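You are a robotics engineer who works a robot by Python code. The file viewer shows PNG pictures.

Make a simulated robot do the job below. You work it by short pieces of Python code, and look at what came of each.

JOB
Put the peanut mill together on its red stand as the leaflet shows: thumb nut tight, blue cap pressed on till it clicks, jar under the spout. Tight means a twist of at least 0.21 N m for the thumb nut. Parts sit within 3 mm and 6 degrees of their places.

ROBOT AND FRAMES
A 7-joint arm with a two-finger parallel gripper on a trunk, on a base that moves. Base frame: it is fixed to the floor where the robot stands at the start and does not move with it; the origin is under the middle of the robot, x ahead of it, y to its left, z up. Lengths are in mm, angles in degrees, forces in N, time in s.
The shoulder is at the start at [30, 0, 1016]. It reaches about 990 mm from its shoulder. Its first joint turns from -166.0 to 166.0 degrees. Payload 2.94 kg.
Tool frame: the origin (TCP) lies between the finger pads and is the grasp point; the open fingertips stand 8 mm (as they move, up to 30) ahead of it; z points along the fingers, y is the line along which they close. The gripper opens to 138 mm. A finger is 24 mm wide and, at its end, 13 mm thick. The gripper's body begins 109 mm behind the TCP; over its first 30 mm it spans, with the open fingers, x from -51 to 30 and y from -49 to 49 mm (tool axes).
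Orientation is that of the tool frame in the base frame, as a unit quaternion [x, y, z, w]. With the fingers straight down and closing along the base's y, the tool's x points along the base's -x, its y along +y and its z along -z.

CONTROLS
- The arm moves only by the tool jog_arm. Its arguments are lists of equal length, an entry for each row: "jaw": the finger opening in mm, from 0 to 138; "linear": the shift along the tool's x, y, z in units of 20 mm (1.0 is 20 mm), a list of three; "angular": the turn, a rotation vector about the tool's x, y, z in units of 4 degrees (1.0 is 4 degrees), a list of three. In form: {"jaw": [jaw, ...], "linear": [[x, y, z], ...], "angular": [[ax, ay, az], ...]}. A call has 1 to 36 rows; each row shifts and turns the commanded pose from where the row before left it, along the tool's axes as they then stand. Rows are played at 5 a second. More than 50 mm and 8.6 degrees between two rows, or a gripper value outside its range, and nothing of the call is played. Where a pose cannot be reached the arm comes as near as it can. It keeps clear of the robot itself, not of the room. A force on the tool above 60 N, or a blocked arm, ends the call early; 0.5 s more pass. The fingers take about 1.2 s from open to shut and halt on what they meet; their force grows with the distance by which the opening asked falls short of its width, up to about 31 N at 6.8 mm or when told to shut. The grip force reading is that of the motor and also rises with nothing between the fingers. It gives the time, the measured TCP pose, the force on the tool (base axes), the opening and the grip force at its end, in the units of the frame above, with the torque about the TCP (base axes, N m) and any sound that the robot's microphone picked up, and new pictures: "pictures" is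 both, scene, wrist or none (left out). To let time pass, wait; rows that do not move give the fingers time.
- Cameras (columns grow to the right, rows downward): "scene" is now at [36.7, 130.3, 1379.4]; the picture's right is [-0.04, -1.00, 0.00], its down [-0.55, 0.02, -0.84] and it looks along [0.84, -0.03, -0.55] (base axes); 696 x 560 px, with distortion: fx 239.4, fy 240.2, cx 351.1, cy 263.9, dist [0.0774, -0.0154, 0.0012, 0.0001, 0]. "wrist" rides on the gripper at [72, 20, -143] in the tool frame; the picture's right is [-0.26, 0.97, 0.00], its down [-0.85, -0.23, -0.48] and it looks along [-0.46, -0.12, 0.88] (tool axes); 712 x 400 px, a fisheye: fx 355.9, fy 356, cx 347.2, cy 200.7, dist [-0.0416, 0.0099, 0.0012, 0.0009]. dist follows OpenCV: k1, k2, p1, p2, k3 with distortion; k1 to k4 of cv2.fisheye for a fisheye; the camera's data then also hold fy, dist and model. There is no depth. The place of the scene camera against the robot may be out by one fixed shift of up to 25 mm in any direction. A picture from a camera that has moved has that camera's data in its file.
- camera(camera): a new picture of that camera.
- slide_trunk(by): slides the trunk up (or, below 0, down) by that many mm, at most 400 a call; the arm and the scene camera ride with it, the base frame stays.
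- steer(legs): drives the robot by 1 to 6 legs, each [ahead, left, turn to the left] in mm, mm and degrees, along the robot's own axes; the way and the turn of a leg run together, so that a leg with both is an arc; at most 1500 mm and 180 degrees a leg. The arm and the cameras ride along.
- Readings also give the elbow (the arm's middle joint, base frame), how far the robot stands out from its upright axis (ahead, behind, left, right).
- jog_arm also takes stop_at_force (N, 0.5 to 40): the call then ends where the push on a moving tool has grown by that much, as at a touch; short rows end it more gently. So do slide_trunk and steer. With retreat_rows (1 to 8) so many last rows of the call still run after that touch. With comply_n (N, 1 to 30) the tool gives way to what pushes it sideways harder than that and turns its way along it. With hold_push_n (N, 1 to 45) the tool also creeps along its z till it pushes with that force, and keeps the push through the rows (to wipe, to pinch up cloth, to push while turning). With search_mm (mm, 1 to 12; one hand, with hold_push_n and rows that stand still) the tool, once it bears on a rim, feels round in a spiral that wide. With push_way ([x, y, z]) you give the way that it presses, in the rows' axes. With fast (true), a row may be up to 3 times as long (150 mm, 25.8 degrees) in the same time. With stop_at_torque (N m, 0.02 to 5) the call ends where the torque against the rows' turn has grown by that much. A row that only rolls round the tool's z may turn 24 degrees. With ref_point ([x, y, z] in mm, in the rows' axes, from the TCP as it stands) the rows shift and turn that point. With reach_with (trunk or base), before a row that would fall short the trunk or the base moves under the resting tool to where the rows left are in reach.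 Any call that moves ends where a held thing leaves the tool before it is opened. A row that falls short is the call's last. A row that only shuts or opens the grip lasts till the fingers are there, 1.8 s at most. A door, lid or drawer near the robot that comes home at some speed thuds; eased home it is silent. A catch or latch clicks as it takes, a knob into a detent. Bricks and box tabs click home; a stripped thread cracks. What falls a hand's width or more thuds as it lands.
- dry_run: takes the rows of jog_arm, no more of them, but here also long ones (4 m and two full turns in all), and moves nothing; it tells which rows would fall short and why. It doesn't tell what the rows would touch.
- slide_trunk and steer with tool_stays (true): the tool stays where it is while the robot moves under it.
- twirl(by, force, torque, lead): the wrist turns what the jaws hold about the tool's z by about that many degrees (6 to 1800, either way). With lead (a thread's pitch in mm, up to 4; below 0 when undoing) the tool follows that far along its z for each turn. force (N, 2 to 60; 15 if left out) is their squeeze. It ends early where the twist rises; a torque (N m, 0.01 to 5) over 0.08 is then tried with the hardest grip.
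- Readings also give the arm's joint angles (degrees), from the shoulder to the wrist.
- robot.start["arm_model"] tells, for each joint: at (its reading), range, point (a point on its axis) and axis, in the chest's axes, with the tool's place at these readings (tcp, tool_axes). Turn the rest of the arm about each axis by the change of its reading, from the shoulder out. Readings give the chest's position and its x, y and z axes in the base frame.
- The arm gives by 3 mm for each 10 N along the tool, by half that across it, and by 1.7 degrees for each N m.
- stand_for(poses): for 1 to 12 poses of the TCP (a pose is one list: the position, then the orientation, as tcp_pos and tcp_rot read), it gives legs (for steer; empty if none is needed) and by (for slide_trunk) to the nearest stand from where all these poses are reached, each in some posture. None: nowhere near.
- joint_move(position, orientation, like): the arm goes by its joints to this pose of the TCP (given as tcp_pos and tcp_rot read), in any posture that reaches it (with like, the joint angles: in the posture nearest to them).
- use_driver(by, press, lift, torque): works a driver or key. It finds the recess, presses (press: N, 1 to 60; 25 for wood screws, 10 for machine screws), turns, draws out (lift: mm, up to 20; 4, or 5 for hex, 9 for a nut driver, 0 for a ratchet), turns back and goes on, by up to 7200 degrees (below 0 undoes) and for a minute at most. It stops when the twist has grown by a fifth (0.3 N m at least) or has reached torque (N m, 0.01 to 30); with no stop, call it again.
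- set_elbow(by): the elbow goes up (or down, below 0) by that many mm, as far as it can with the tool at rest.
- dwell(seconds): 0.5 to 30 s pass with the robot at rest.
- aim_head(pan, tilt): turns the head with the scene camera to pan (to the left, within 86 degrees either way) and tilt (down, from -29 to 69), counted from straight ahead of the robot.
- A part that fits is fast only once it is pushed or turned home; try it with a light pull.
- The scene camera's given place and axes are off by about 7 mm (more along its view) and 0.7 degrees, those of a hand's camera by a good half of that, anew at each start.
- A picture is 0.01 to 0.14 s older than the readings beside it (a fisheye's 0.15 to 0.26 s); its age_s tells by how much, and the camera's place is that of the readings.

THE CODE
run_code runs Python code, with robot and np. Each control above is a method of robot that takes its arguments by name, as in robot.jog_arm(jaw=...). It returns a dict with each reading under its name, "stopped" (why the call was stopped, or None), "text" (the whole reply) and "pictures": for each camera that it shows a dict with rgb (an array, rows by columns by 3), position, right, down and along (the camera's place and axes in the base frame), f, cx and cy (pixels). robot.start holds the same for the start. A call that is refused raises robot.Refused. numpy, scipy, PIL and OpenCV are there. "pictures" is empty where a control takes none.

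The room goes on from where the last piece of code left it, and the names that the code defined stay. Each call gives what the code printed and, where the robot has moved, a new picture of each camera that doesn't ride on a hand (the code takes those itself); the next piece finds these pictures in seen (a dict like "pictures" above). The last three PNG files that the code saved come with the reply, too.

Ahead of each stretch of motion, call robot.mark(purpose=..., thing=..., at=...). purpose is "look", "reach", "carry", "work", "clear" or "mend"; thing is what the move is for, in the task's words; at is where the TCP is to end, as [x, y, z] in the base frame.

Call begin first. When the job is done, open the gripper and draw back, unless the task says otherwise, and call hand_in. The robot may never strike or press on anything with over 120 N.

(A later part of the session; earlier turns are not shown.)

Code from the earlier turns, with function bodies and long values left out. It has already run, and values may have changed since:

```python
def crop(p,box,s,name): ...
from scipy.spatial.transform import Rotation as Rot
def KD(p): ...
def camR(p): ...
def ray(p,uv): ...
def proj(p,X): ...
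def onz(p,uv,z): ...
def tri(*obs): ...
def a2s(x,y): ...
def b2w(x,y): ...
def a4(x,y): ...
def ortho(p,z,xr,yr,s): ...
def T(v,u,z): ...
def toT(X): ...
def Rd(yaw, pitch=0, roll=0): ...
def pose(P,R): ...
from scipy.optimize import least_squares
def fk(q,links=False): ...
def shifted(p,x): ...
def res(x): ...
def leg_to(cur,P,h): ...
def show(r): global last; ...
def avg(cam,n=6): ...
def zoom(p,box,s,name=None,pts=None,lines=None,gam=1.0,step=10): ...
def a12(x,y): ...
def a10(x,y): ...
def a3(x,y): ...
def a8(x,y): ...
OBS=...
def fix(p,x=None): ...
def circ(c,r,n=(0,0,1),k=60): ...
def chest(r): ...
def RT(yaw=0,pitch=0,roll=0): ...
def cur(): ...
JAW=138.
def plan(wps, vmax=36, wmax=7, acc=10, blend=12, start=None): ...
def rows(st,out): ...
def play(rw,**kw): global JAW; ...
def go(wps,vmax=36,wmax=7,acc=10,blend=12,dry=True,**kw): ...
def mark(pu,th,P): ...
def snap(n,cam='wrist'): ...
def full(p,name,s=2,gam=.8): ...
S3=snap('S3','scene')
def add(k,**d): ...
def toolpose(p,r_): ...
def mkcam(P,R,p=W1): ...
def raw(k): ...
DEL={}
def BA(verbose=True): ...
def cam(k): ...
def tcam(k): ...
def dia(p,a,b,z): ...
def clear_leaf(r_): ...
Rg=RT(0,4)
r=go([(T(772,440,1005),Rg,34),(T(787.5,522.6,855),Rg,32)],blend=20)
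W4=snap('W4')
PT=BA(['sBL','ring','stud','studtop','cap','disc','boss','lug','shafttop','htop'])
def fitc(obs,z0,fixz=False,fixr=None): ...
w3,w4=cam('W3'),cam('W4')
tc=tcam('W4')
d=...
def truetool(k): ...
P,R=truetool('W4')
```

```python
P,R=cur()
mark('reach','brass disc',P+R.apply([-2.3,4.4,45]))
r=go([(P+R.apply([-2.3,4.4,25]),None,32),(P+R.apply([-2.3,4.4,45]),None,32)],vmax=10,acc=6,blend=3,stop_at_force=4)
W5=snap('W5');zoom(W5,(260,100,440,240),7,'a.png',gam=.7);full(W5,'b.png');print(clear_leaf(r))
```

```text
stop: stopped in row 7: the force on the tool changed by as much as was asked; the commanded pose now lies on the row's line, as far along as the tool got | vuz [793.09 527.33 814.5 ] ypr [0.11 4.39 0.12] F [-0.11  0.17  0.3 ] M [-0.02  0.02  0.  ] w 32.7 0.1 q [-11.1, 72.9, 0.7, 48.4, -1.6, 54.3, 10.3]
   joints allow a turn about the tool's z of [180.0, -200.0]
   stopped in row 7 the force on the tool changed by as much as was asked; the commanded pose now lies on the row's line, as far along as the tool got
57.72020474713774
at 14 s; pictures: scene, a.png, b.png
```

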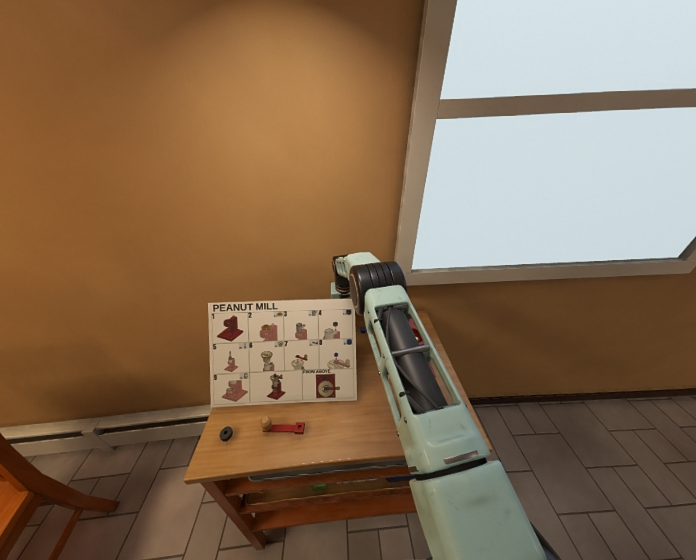

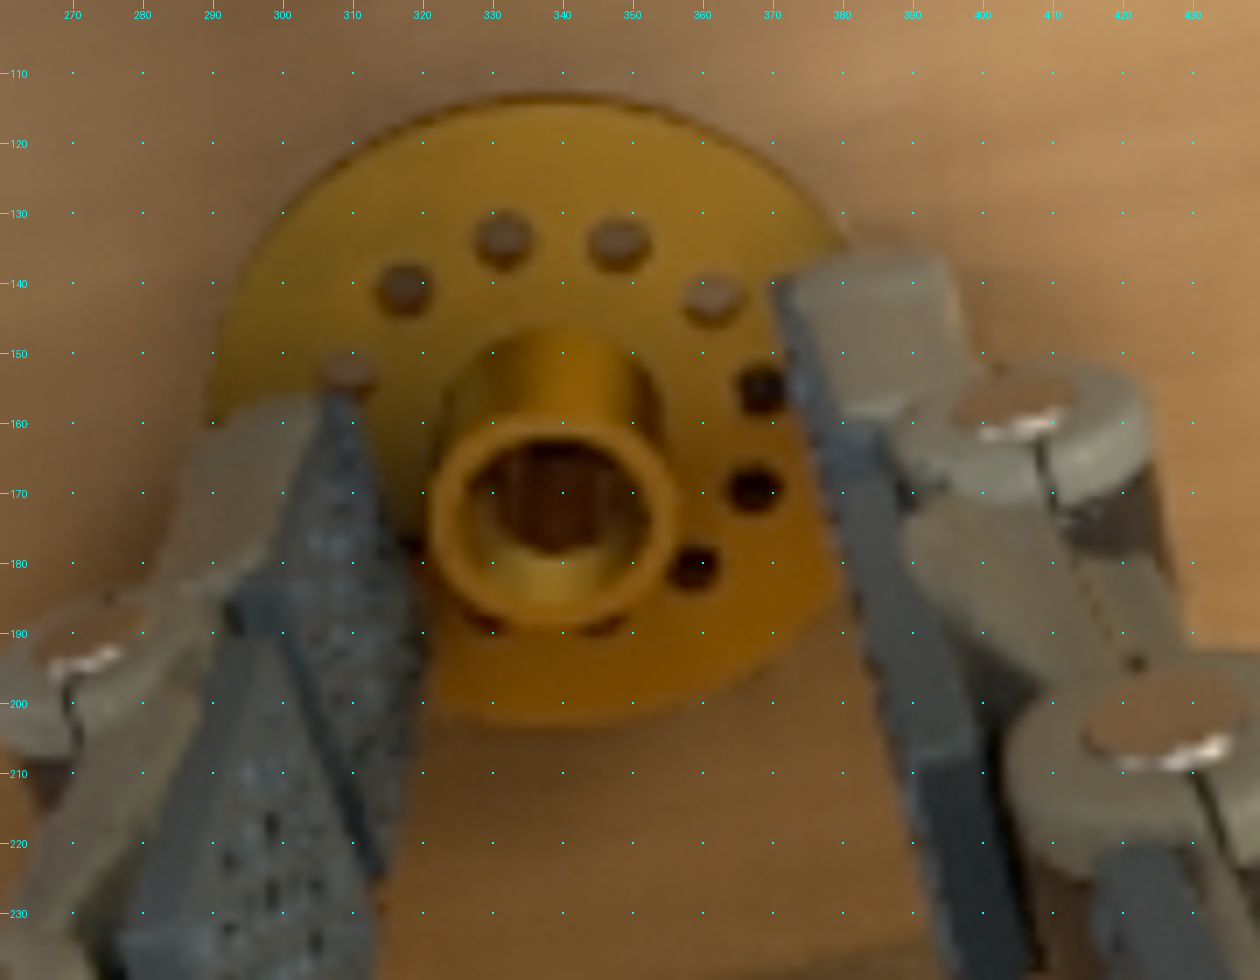

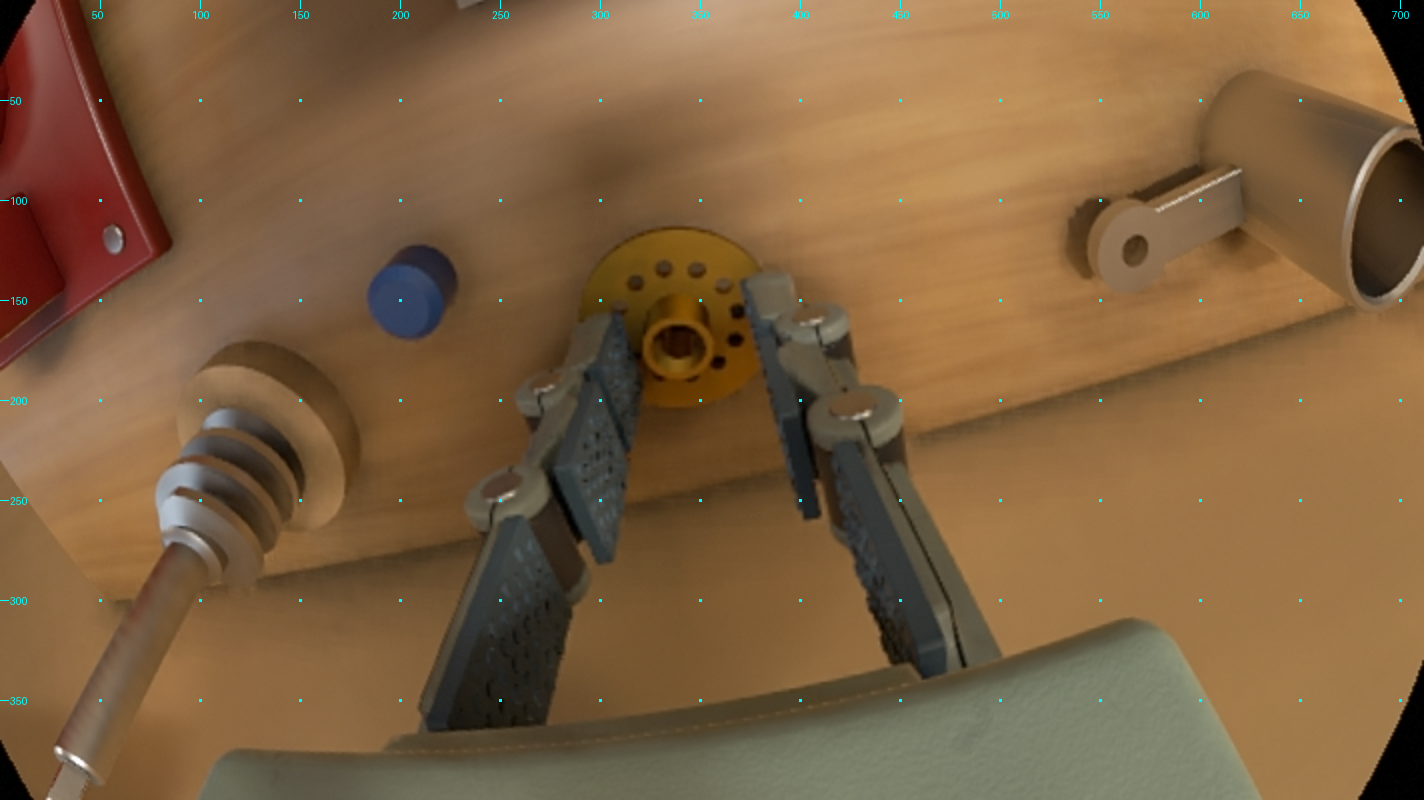

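```python
add('W5',sBL=b2w(114,239),cap=b2w(405.5,307.5),disc=(338.1,161.2),boss=(338.7,173.8),lug=b2w(1135,250),h1=(331.7,133.9),h2=(348,134.5),h3=(317.5,141),h4=(361.5,142.3))
add('W4',h1=(346.7,115.4),h2=(360,116),h3=(334.8,121.2),h4=(371.1,122.7))
PT=BA(['sBL','ring','stud','cap','disc','boss','lug','shafttop','htop','h1','h2','h3','h4'])
P,R=truetool('W5');print(toT(P),R.inv().apply(PT['boss']-P),R.inv().apply(PT['disc']-P))
print({k:v for k,v in DEL.items()})
print(r['text'])
```

```text
{'S': array([ 4.4 , 13.79,  3.98, -0.04, -0.61,  0.03]), 'W': array([ 2.34,  0.81, -2.35, -0.65,  0.05,  0.32])} 54.2 cam in tool [  73.48   21.16 -145.25]
sBL [706.66 367.44 788.88] {'S1': 0.0, 'S0': 0.5, 'W3': 1.0, 'W4': 0.4, 'W5': 0.3}
ring [622.58 313.64 904.81] {'S1': 0.5, 'S0': 0.2, 'W1': 0.0, 'W3': 0.2, 'W2': 0.0}
stud [692.43 314.52 908.73] {'S1': 0.2, 'S0': 0.3, 'W1': 0.3, 'W3': 0.1, 'W2': 0.3}
cap [763.39 458.68 790.5 ] {'S1': 0.1, 'S0': 0.1, 'W3': 0.4, 'W4': 0.3, 'W5': 0.3}
disc [795.43 524.86 777.59] {'W3': 0.3, 'S0': 0.1, 'W4': 0.2, 'W5': 0.2}
boss [795.48 525.12 791.78] {'W4': 0.4, 'W3': 0.3, 'W5': 0.4}
lug [798.19 658.14 791.26] {'W3': 0.2, 'W1': 0.4, 'W4': 0.9, 'W5': 0.6}
shafttop [792.12 380.41 935.64] {'S1': 0.2, 'S0': 0.0, 'W2': 0.0, 'W4': 0.0}
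htop [775.65 714.91 846.25] {'W4': 0.1, 'W3': 0.1}
h1 [778.67 526.12 778.13] {'W5': 0.2, 'W4': 0.2}
h2 [781.95 534.18 776.64] {'W5': 0.1, 'W4': 0.1}
h3 [780.01 517.87 779.33] {'W5': 0.2, 'W4': 0.2}
h4 [788.69 539.97 775.89] {'W5': 0.1, 'W4': 0.1}
[794.38 527.99 813.78] [ 0.59 -2.9  22.01] [ 1.73 -3.17 36.16]
{'S0': array([-0.22,  0.04, -0.04,  0.  , -0.07, -0.02]), 'W0': array([-0.36, -0.18,  0.31,  0.04, -0.04,  0.07]), 'S1': array([ 0.23,  0.01,  0.05, -0.  ,  0.04,  0.02]), 'W1': array([ 1.01, -0.24,  0.34, -0.01,  0.04, -0.01]), 'W2': array([ 0.12,  0.2 , -0.42, -0.02,  0.05, -0.07]), 'W3': array([-0.22,  0.35, -0.21, -0.05, -0.03,  0.07]), 'W4': array([-1.18,  0.08, -1.35,  0.02, -0.05, -0.02]), 'W5': array([ 0.53, -0.35,  0.89,  0.01,  0.02, -0.03])}
clock: 14.5
tcp_pos: [952.4, 2.0, 814.5]
tcp_rot: [0.287, 0.957, -0.01, 0.037]
force: [0.0, 0.2, 0.3]
moment: [-0.01, 0.03, 0.0]
grip_width: 32.7
grip_force: 0.1
joint angles: [-11.1, 72.9, 0.7, 48.4, -1.6, 54.3, 10.3]
elbow: [645.6, 141.2, 1240.2]
joints allow a turn about the tool's z of: [180.0, -200.0]
trunk travel left (down, up): [-386.0, 68.0]
robot x, y, heading: [295.1, 299.7, -35.1]
stands out: [751.0, 283.0, 283.0, 283.0]
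chest position: [297.5, 301.7, 1165.5]
chest axes: [[0.817, -0.5767, 0.0], [0.5767, 0.817, 0.0], [0.0, 0.0, 1.0]]
head pan, tilt: [-2.4, 33.2]
stopped in row 7: the force on the tool changed by as much as was asked; the commanded pose now lies on the row's line, as far along as the tool got
at 14 s; pictures: none, as the robot has not moved
```

```python
def rel(steps,jaw=None,**kw):
    # steps: shifts in mm along the tool's axes
    n=len(steps);j=[float(JAW if jaw is None else jaw)]*n if not isinstance(jaw,list) else jaw
    return play(dict(jaw=j,linear=(np.array(steps,float)/20).tolist(),angular=[[0,0,0]]*n),**kw)
def wrel(steps,jaw=None,**kw):
    R=cur()[1];return rel([R.inv().apply(T(*s)) for s in steps],jaw,**kw)
r=rel([[0.5,-2.5,-1],[0,0,0],[0,0,0]],[28,8,8])
W6=snap('W6');zoom(W6,(260,100,440,240),7,'a.png',gam=.7)
```

```text
stop: None | vuz [792.69 525.03 815.3 ] ypr [0.11 4.39 0.12] F [ 0.33 -0.14  0.3 ] M [ 0.01 -0.01  0.  ] w 17.9 30.8 q [-10.8, 72.7, 0.7, 48.8, -1.6, 54.2, 10.1]
   mean force [-0.13, -0.16, -0.12]
   joints allow a turn about the tool's z of [180.0, -200.0]
at 16 s; pictures: scene, a.png
```

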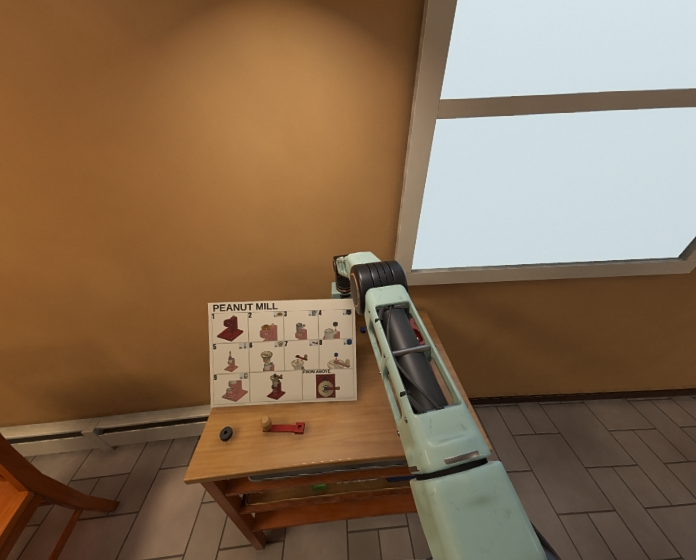

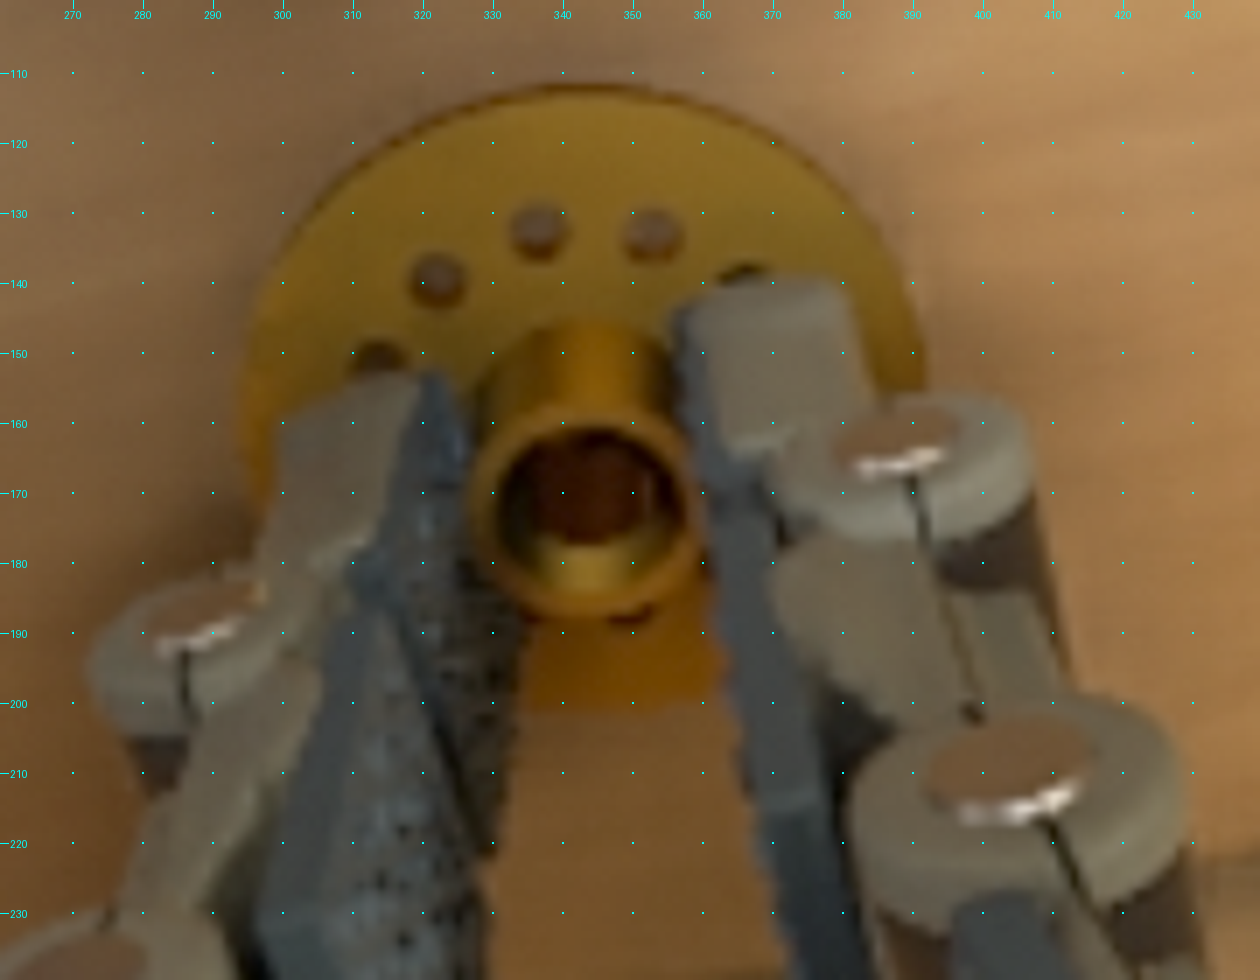

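```python
tc=tcam('W6');dz=34.5
Dt=onz(tc,(343,159.7),dz);print(Dt)
P,R=cur();tgt=PT['ring']+[0,0,14]-R.apply(Dt);print(toT(tgt))
mark('carry','brass disc',tgt-[0,0,24])
r=go([(T(790,520,870),),(T(770,445,1000),),(T(660,345,1000),),(tgt+[0,0,25],),(tgt,)],blend=20)
W7=snap('W7');S7=snap('S7','scene');zoom(W7,(250,60,440,250),7,'a.png',gam=.7);full(W7,'b.png');zoom(S7,(370,280,450,390),10,'c.png',gam=.7)
```

```text
[ 2.49 -0.21 34.5 ]
[622.42 313.78 953.4 ]
stop: stopped in row 13: the held thing left the tool; the commanded pose is now the measured one | vuz [652.09 336.87 994.4 ] ypr [0.11 4.53 0.04] F [-0.81 -0.41 -0.8 ] M [-0.01 -0.02  0.01] w 7.3 0.1 q [7.8, 32.9, 1.1, 94.1, 0.3, 48.6, -8.8]
   joints allow a turn about the tool's z of [220.0, -200.0]
   heard thud
   stopped in row 13 the held thing left the tool; the commanded pose is now the measured one
at 18 s; pictures: scene, a.png, b.png, c.png
```

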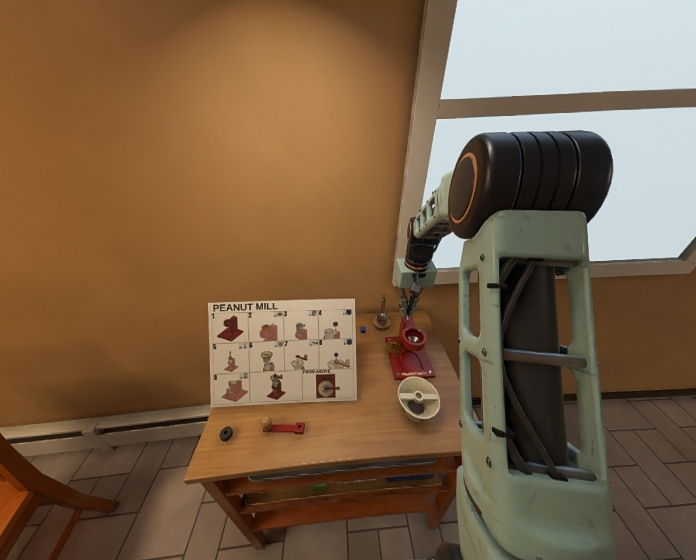

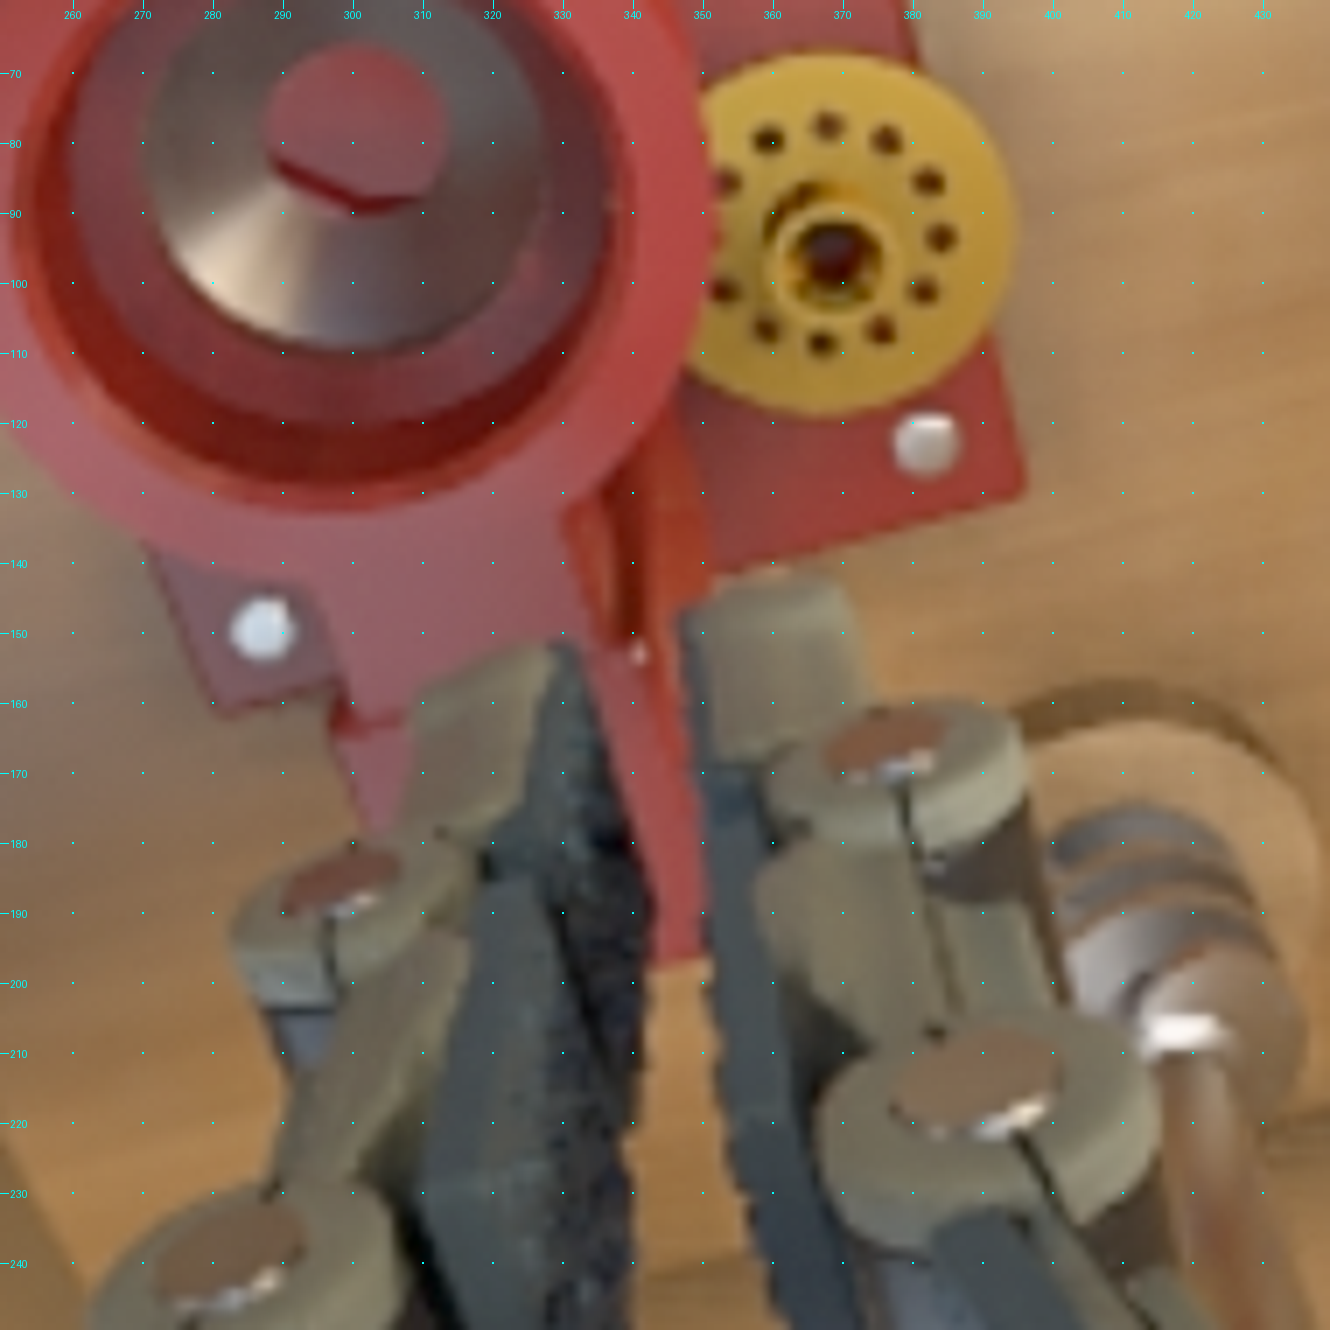

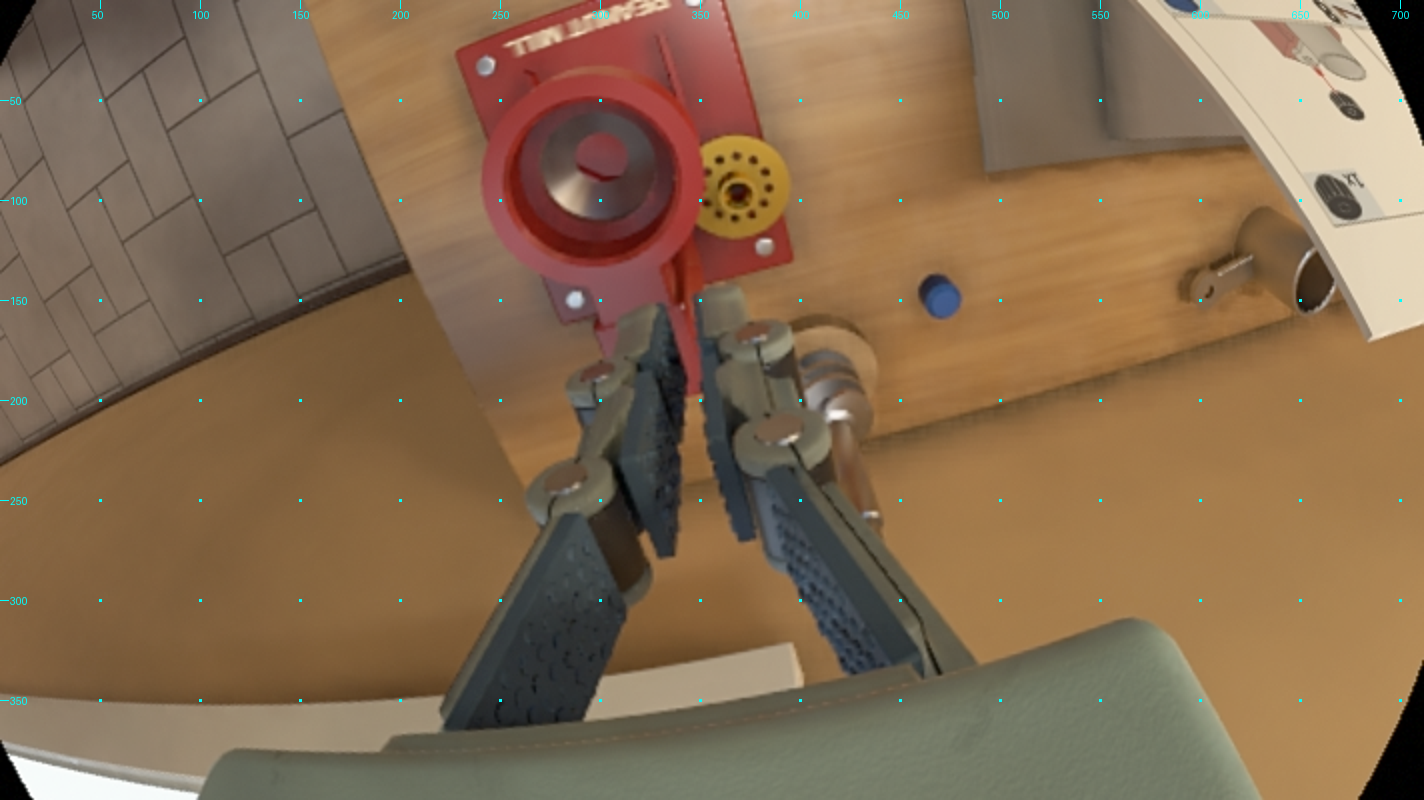

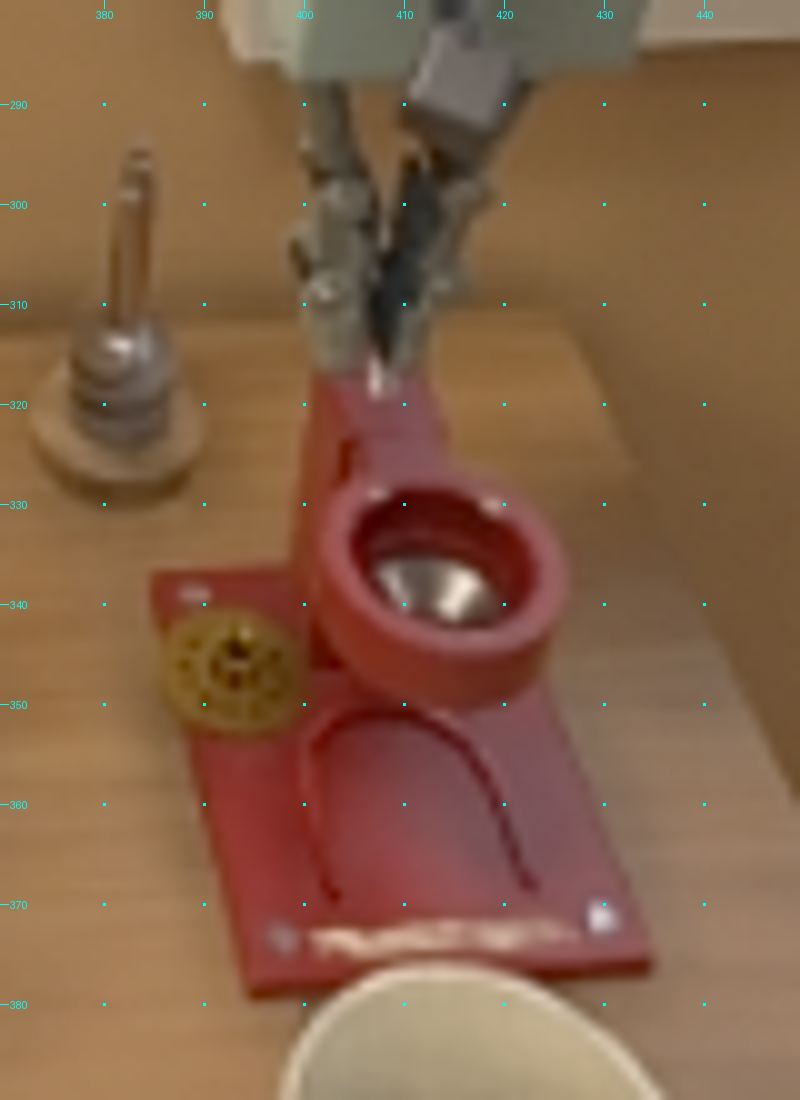

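```python
add('W7',sBL=(381.9,123),sBR=(287.2,149.4),sFR=b2w(486,66),spout=(300.6,78),cap=b2w(943,300.5),lug=b2w(1209,291),foot=b2w(988,173),lTR=b2w(1372,340),casing=b2w(794,643),disc2=(367.4,93),boss2=(368.2,97.4),ring=b2w(593,180))
add('S7',sBL=(389,339),sFR=(429.8,371.3),sFL=(397.8,373.3),disc2=(392.8,346.9),ring=(414,336.2),shafttop=(383.6,294.6))
for n in('h1','h2','h3','h4'):OBS.pop(n)
PT=BA(['sBL','sFR','ring','stud','studtop','cap','disc','boss','lug','lTR','disc2','boss2'])
w7=cam('W7')
for z in (788,790,792): fitc([(w7,[(394.8,92),(367,66.7),(367,118.8),(350,73.3),(387,74),(387,111),(348,111.5)])],z,True)
d=np.abs(S7['rgb'].astype(float)/S7['rgb'][:300,:300].mean()-S3['rgb']/S3['rgb'][:300,:300].mean()).sum(2)
q=dict(S7);q['rgb']=np.repeat(np.clip(d*200,0,255).astype('u1')[...,None],3,2);zoom(q,(180,280,470,470),4,'a.png',step=50)
w4=cam('W4');A=onz(w4,(120.5,108.5),787.5);print('plate corner',toT(A),[proj(w4,A-[0,0,h]) for h in (8,10,12)])
zoom(W4,(0,0,150,190),7,'b.png',gam=.6)
```

```text
{'S': array([ 4.27, 13.77,  3.37, -0.01, -0.6 ,  0.04]), 'W': array([ 2.04,  0.91, -2.3 , -0.62,  0.14,  0.3 ])} 67.9 cam in tool [  73.44   20.85 -145.26]
sBL [706.67 367.32 789.03] {'S1': 0.1, 'S0': 0.6, 'W3': 0.5, 'W4': 0.6, 'W5': 0.5, 'W7': 0.9, 'S7': 0.4}
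sFR [574.99 260.78 789.05] {'W1': 0.2, 'W0': 0.5, 'S1': 0.3, 'S0': 0.0, 'W3': 0.1, 'W2': 0.1, 'W7': 0.1, 'S7': 0.1}
ring [621.96 314.03 904.86] {'S1': 0.5, 'S0': 0.4, 'W1': 0.3, 'W3': 0.2, 'W2': 0.2, 'W7': 0.7, 'S7': 0.4}
stud [691.9  314.74 908.91] {'S1': 0.2, 'S0': 0.3, 'W1': 0.3, 'W3': 0.0, 'W2': 0.3}
studtop [692.83 314.77 928.69] {'S1': 0.3, 'S0': 0.4, 'W3': 0.1, 'W2': 0.2}
cap [763.1  458.73 790.71] {'S1': 0.1, 'S0': 0.1, 'W3': 0.6, 'W4': 0.3, 'W5': 0.3, 'W7': 0.5}
disc [794.89 524.94 778.35] {'W3': 0.4, 'S0': 0.1, 'W4': 0.4, 'W5': 0.3}
boss [794.91 525.18 792.58] {'W4': 0.4, 'W3': 0.5, 'W5': 0.4}
lug [797.45 657.68 792.39] {'W3': 0.3, 'W1': 0.8, 'W4': 0.8, 'W5': 0.4, 'W7': 0.6}
lTR [ 654.44  499.24 1042.37] {'S1': 0.1, 'S0': 0.3, 'W3': 0.3, 'W2': 0.1, 'W7': 0.2}
disc2 [670.93 359.91 791.86] {'W7': 0.1, 'S7': 0.2}
Traceback (most recent call last):
  File "code24", line 5, in <module>
    PT=BA(['sBL','sFR','ring','stud','studtop','cap','disc','boss','lug','lTR','disc2','boss2'])
  File "code16", line 30, in BA
    for n in (names if verbose is True else verbose): print(n,toT(P[n]),{k:round(float(np.linalg.norm(proj(cam(k),P[n])-uv)),1) for k,uv in OBS[n].items()})
                                                                  ~^^^
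KeyError: 'boss2'
at 18 s; pictures: none, as the robot has not moved
```

```python
PT=BA([])
w7=cam('W7')
for z in (788,790,792): fitc([(w7,[(394.8,92),(367,66.7),(367,118.8),(350,73.3),(387,74),(387,111),(348,111.5)])],z,True)
print(toT(onz(w7,(368.2,97.4),805)))
d=np.abs(S7['rgb'].astype(float)/S7['rgb'][:300,:300].mean()-S3['rgb']/S3['rgb'][:300,:300].mean()).sum(2)
q=dict(S7);q['rgb']=np.repeat(np.clip(d*200,0,255).astype('u1')[...,None],3,2);zoom(q,(180,280,470,470),4,'a.png',step=50)
w4=cam('W4');A=onz(w4,(120.5,108.5),787.5);print('plate corner',toT(A),[proj(w4,A-[0,0,h]) for h in (8,10,12)])
zoom(W4,(0,0,150,190),7,'b.png',gam=.6)
for z in (31,34,37):
    c,r_=fitc([(tcam('W6'),[(293.7,157),(343,112.8),(343,201),(391.7,150),(308,126),(376,123),(298,174)])],z,True);print(c)
```

```text
{'S': array([ 4.27, 13.77,  3.37, -0.01, -0.6 ,  0.04]), 'W': array([ 2.04,  0.92, -2.3 , -0.62,  0.14,  0.3 ])} 67.9 cam in tool [  73.44   20.85 -145.26]
circle [672.44 360.09 788.  ] dia 55.49 rms 0.14
circle [671.84 360.07 790.  ] dia 55.17 rms 0.14
circle [671.24 360.05 792.  ] dia 54.85 rms 0.14
[671.5  359.41 805.  ]
plate corner [718.5  380.38 787.5 ] [array([126.05, 104.69]), array([127.4 , 103.78]), array([128.74, 102.87])]
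circle [ 3.38  2.65 31.  ] dia 52.23 rms 0.31
[ 4.29  0.34 31.  ]
circle [ 2.6   1.71 34.  ] dia 53.12 rms 0.32
[ 3.11 -0.   34.  ]
circle [ 1.81  0.77 37.  ] dia 54.0 rms 0.32
[ 1.93 -0.35 37.  ]
at 18 s; pictures: a.png, b.png
```

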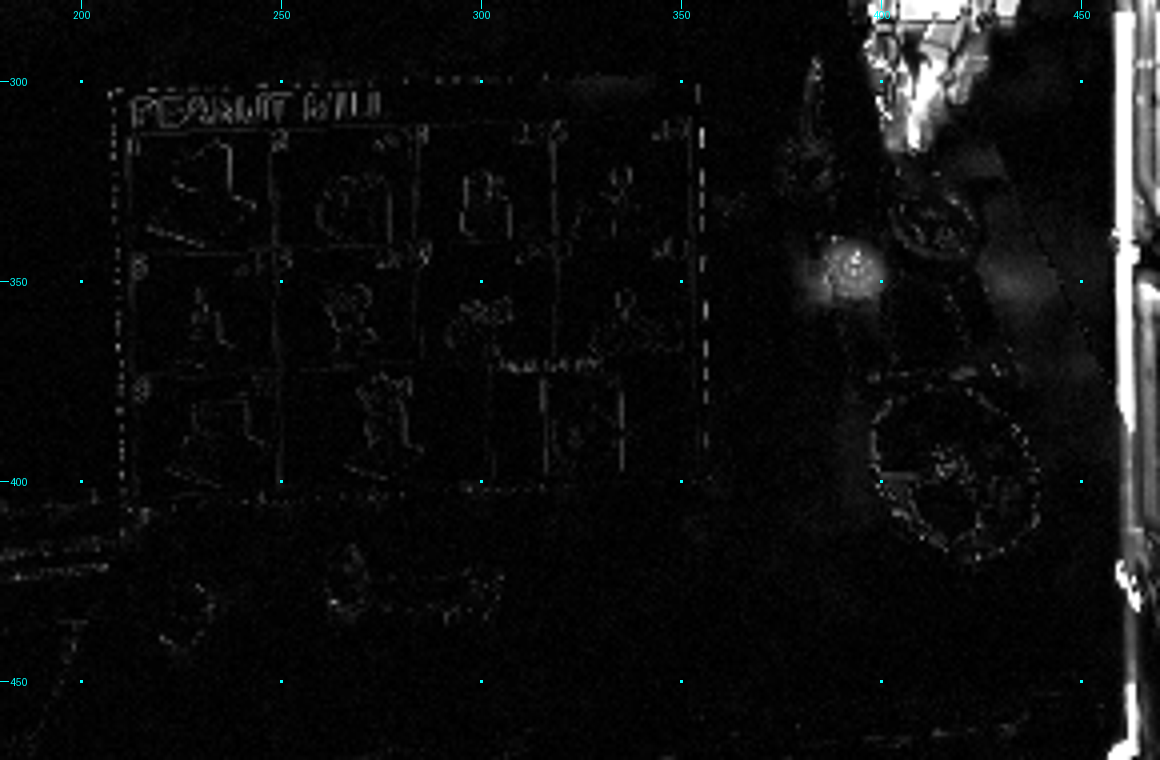

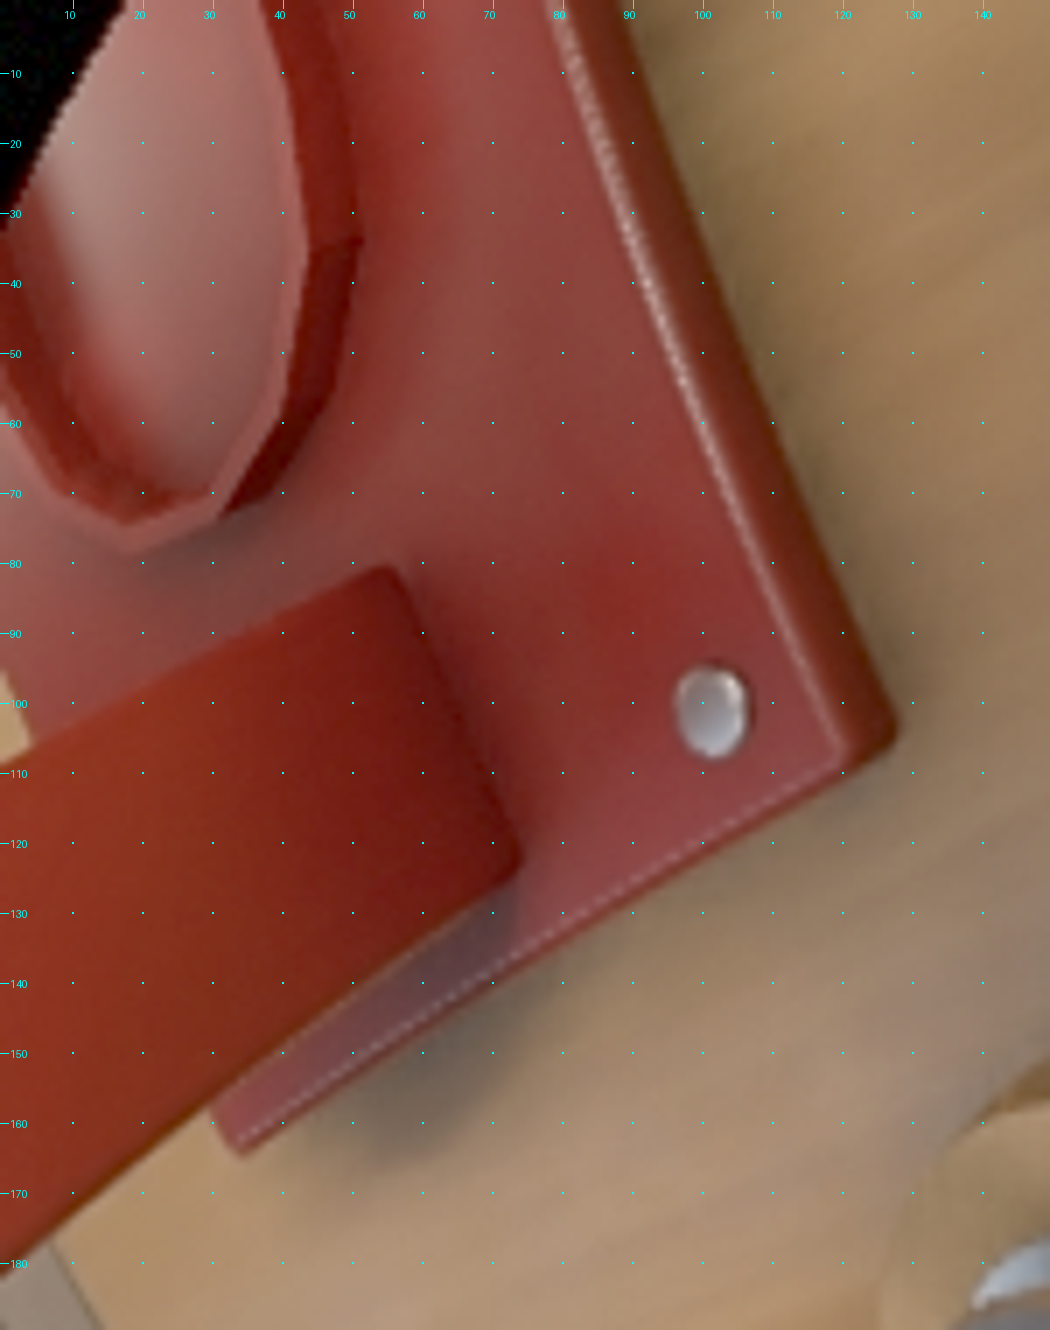

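```python
def tipz(w):
    h=w/2;return 30-(72-np.sqrt(72**2-(h-17.2)**2))
def boxpts(x,y,z,d=4):
    g=[np.linspace(a,b,max(2,int(abs(b-a)/d)+1)) for a,b in(x,y,z)];G=np.stack(np.meshgrid(*g,indexing='ij'),-1)
    m=np.ones(G.shape[:3],bool);m[1:-1,1:-1,1:-1]=False;return G[m]
def hand(w):
    h=w/2;t=tipz(w);parts={}
    f=[boxpts((-12,12),(h,h+13),(t,t-28)),boxpts((-15,15),(h,h+23),(t-24,t-44)),boxpts((-13,13),(h,h+16),(t-44,t-62)),boxpts((-15.5,15.5),(h,h+24),(t-60,t-82))]
    for a in np.linspace(0,1,14):
        y=(h+12)*(1-a)+29*a;z=(t-71)*(1-a)-113*a;f.append(boxpts((-14,14),(y-11,y+11),(z-4,z+4)))
    f=np.concatenate(f);parts['f+']=f;parts['f-']=f*[1,-1,1]
    parts['body']=boxpts((-51,30),(-49,49),(-109,-175),6);parts['cam']=boxpts((50,98),(0,42),(-128,-180),6)
    parts['wrist']=np.concatenate([circ([0,0,z],42 if z>-215 else 50,k=30) for z in np.arange(-175,-300,-8)])
    return parts
def sdbox(Q,lo,hi):
    d=np.maximum(np.array(lo)-Q,Q-np.array(hi));return np.linalg.norm(np.maximum(d,0),axis=1)+np.minimum(d.max(1),0)
def sdcyl(Q,c,r,z0,z1):
    d=np.c_[np.linalg.norm(Q[:,:2]-c,axis=1)-r,np.maximum(z0-Q[:,2],Q[:,2]-z1)];return np.linalg.norm(np.maximum(d,0),axis=1)+np.minimum(d.max(1),0)
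def sdleaf(Q):
    o=toT(PT['lBR']);a=toT(PT['lBL'])-o;b=toT(PT['lTR'])-o;la,lb=np.linalg.norm(a),np.linalg.norm(b);a/=la;b/=lb;n=np.cross(a,b)
    return sdbox((Q-o)@np.array([a,b,n]).T,(0,0,0),(la,lb,5))
OBST=dict(ring=lambda Q:sdcyl(Q,(622,314),37.5,868,905),column=lambda Q:sdbox(Q,(677,298.5,777),(709,331,909)),bridge=lambda Q:sdbox(Q,(650,301,870),(680,328,905)),
 stud=lambda Q:sdcyl(Q,(692.5,314.8),4,905,929),leaf=sdleaf,foot=lambda Q:sdbox(Q,(505,497,777),(705,923,781)),wall=lambda Q:858-(Q[:,1]-337)*.018-Q[:,0],casing=lambda Q:sdbox(Q,(835,-500,935),(870,338,2000)),
 auger=lambda Q:np.minimum(sdcyl(Q,(792,380.4),7,777,936),sdcyl(Q,(792,380.4),21,777,838)),hopper=lambda Q:sdcyl(Q,(472.5,337.8),50,777,848),table=lambda Q:Q[:,2]-777)
def clearance(P,R,w,n=4,skip=()):
    o=[]
    for pn,X in hand(w).items():
        Q=toT(P+R.apply(X))
        for on,f in OBST.items():
            if on not in skip:o.append((round(float(f(Q).min()),1),pn,on))
    return sorted(o)[:n]
def pathclear(wps,skip=(),**kw):
    st,out=plan(wps,**kw);return sorted((clearance(P,R,j,1,skip)[0],i) for i,(P,R,j) in enumerate(out))[:4],len(out)
B=T(671.4,360,798)
for y in(-90,-96,-102):
    for p_ in (4,6):
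        R=RT(y,p_);print(y,p_,clearance(B-R.apply([0,0,23]),R,30))
Rg=RT(-96,5);Pg=B-Rg.apply([0,0,23])
wps=[(T(672,378,960),RT(-80,5),30),(T(672,376,925),Rg,30),(Pg+Rg.apply([1,0,-24]),Rg,30)]
print(pathclear(wps))
```

```text
-90 4 [(-0.5, 'f-', 'ring'), (4.3, 'body', 'stud'), (13.2, 'f+', 'table'), (13.2, 'f-', 'table')]
-90 6 [(1.9, 'f-', 'ring'), (7.3, 'body', 'stud'), (12.8, 'f+', 'table'), (12.8, 'f-', 'table')]
-96 4 [(3.2, 'f-', 'ring'), (4.2, 'body', 'stud'), (11.3, 'f+', 'column'), (13.2, 'f+', 'table')]
-96 6 [(5.7, 'f-', 'ring'), (5.9, 'body', 'stud'), (12.0, 'f+', 'column'), (12.8, 'f+', 'table')]
-102 4 [(3.8, 'body', 'stud'), (7.2, 'f-', 'ring'), (7.6, 'f+', 'column'), (13.2, 'f+', 'table')]
-102 6 [(5.6, 'body', 'stud'), (8.2, 'f+', 'column'), (9.6, 'f-', 'ring'), (12.8, 'f+', 'table')]
([((6.0, 'f-', 'ring'), 19), ((6.5, 'f-', 'ring'), 18), ((6.6, 'f-', 'ring'), 17), ((8.2, 'f-', 'ring'), 16)], 20)
at 18 s; pictures: none, as the robot has not moved
```

```python
Rg=RT(-100,6);Pg=B-Rg.apply([0,0,23])
wps=[(T(673,379,960),RT(-84,6),30),(T(673,377,925),Rg,30),(Pg+Rg.apply([0,0,-20]),Rg,30)]
print(pathclear(wps))
mark('mend','brass disc',Pg)
r=go(wps,vmax=30)
W8=snap('W8');S8=snap('S8','scene');zoom(W8,(260,90,440,230),7,'a.png',gam=.8);full(W8,'b.png');zoom(S8,(350,280,450,390),10,'c.png',gam=.7)
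```

```text
([((8.6, 'f-', 'ring'), 20), ((9.2, 'f-', 'ring'), 19), ((9.4, 'f-', 'ring'), 18), ((10.5, 'f-', 'ring'), 17)], 21)
stop: None | vuz [672.57 365.9  840.4 ] ypr [-100.14    5.96   -0.06] F [ 0.25 -0.19  0.6 ] M [0.   0.05 0.03] w 30.1 0.1 q [-13.9, 55.9, -21.8, 84.9, 17.5, 43.6, 86.4]
   joints allow a turn about the tool's z of [110.0, -310.0]
at 23 s; pictures: scene, a.png, b.png, c.png
```

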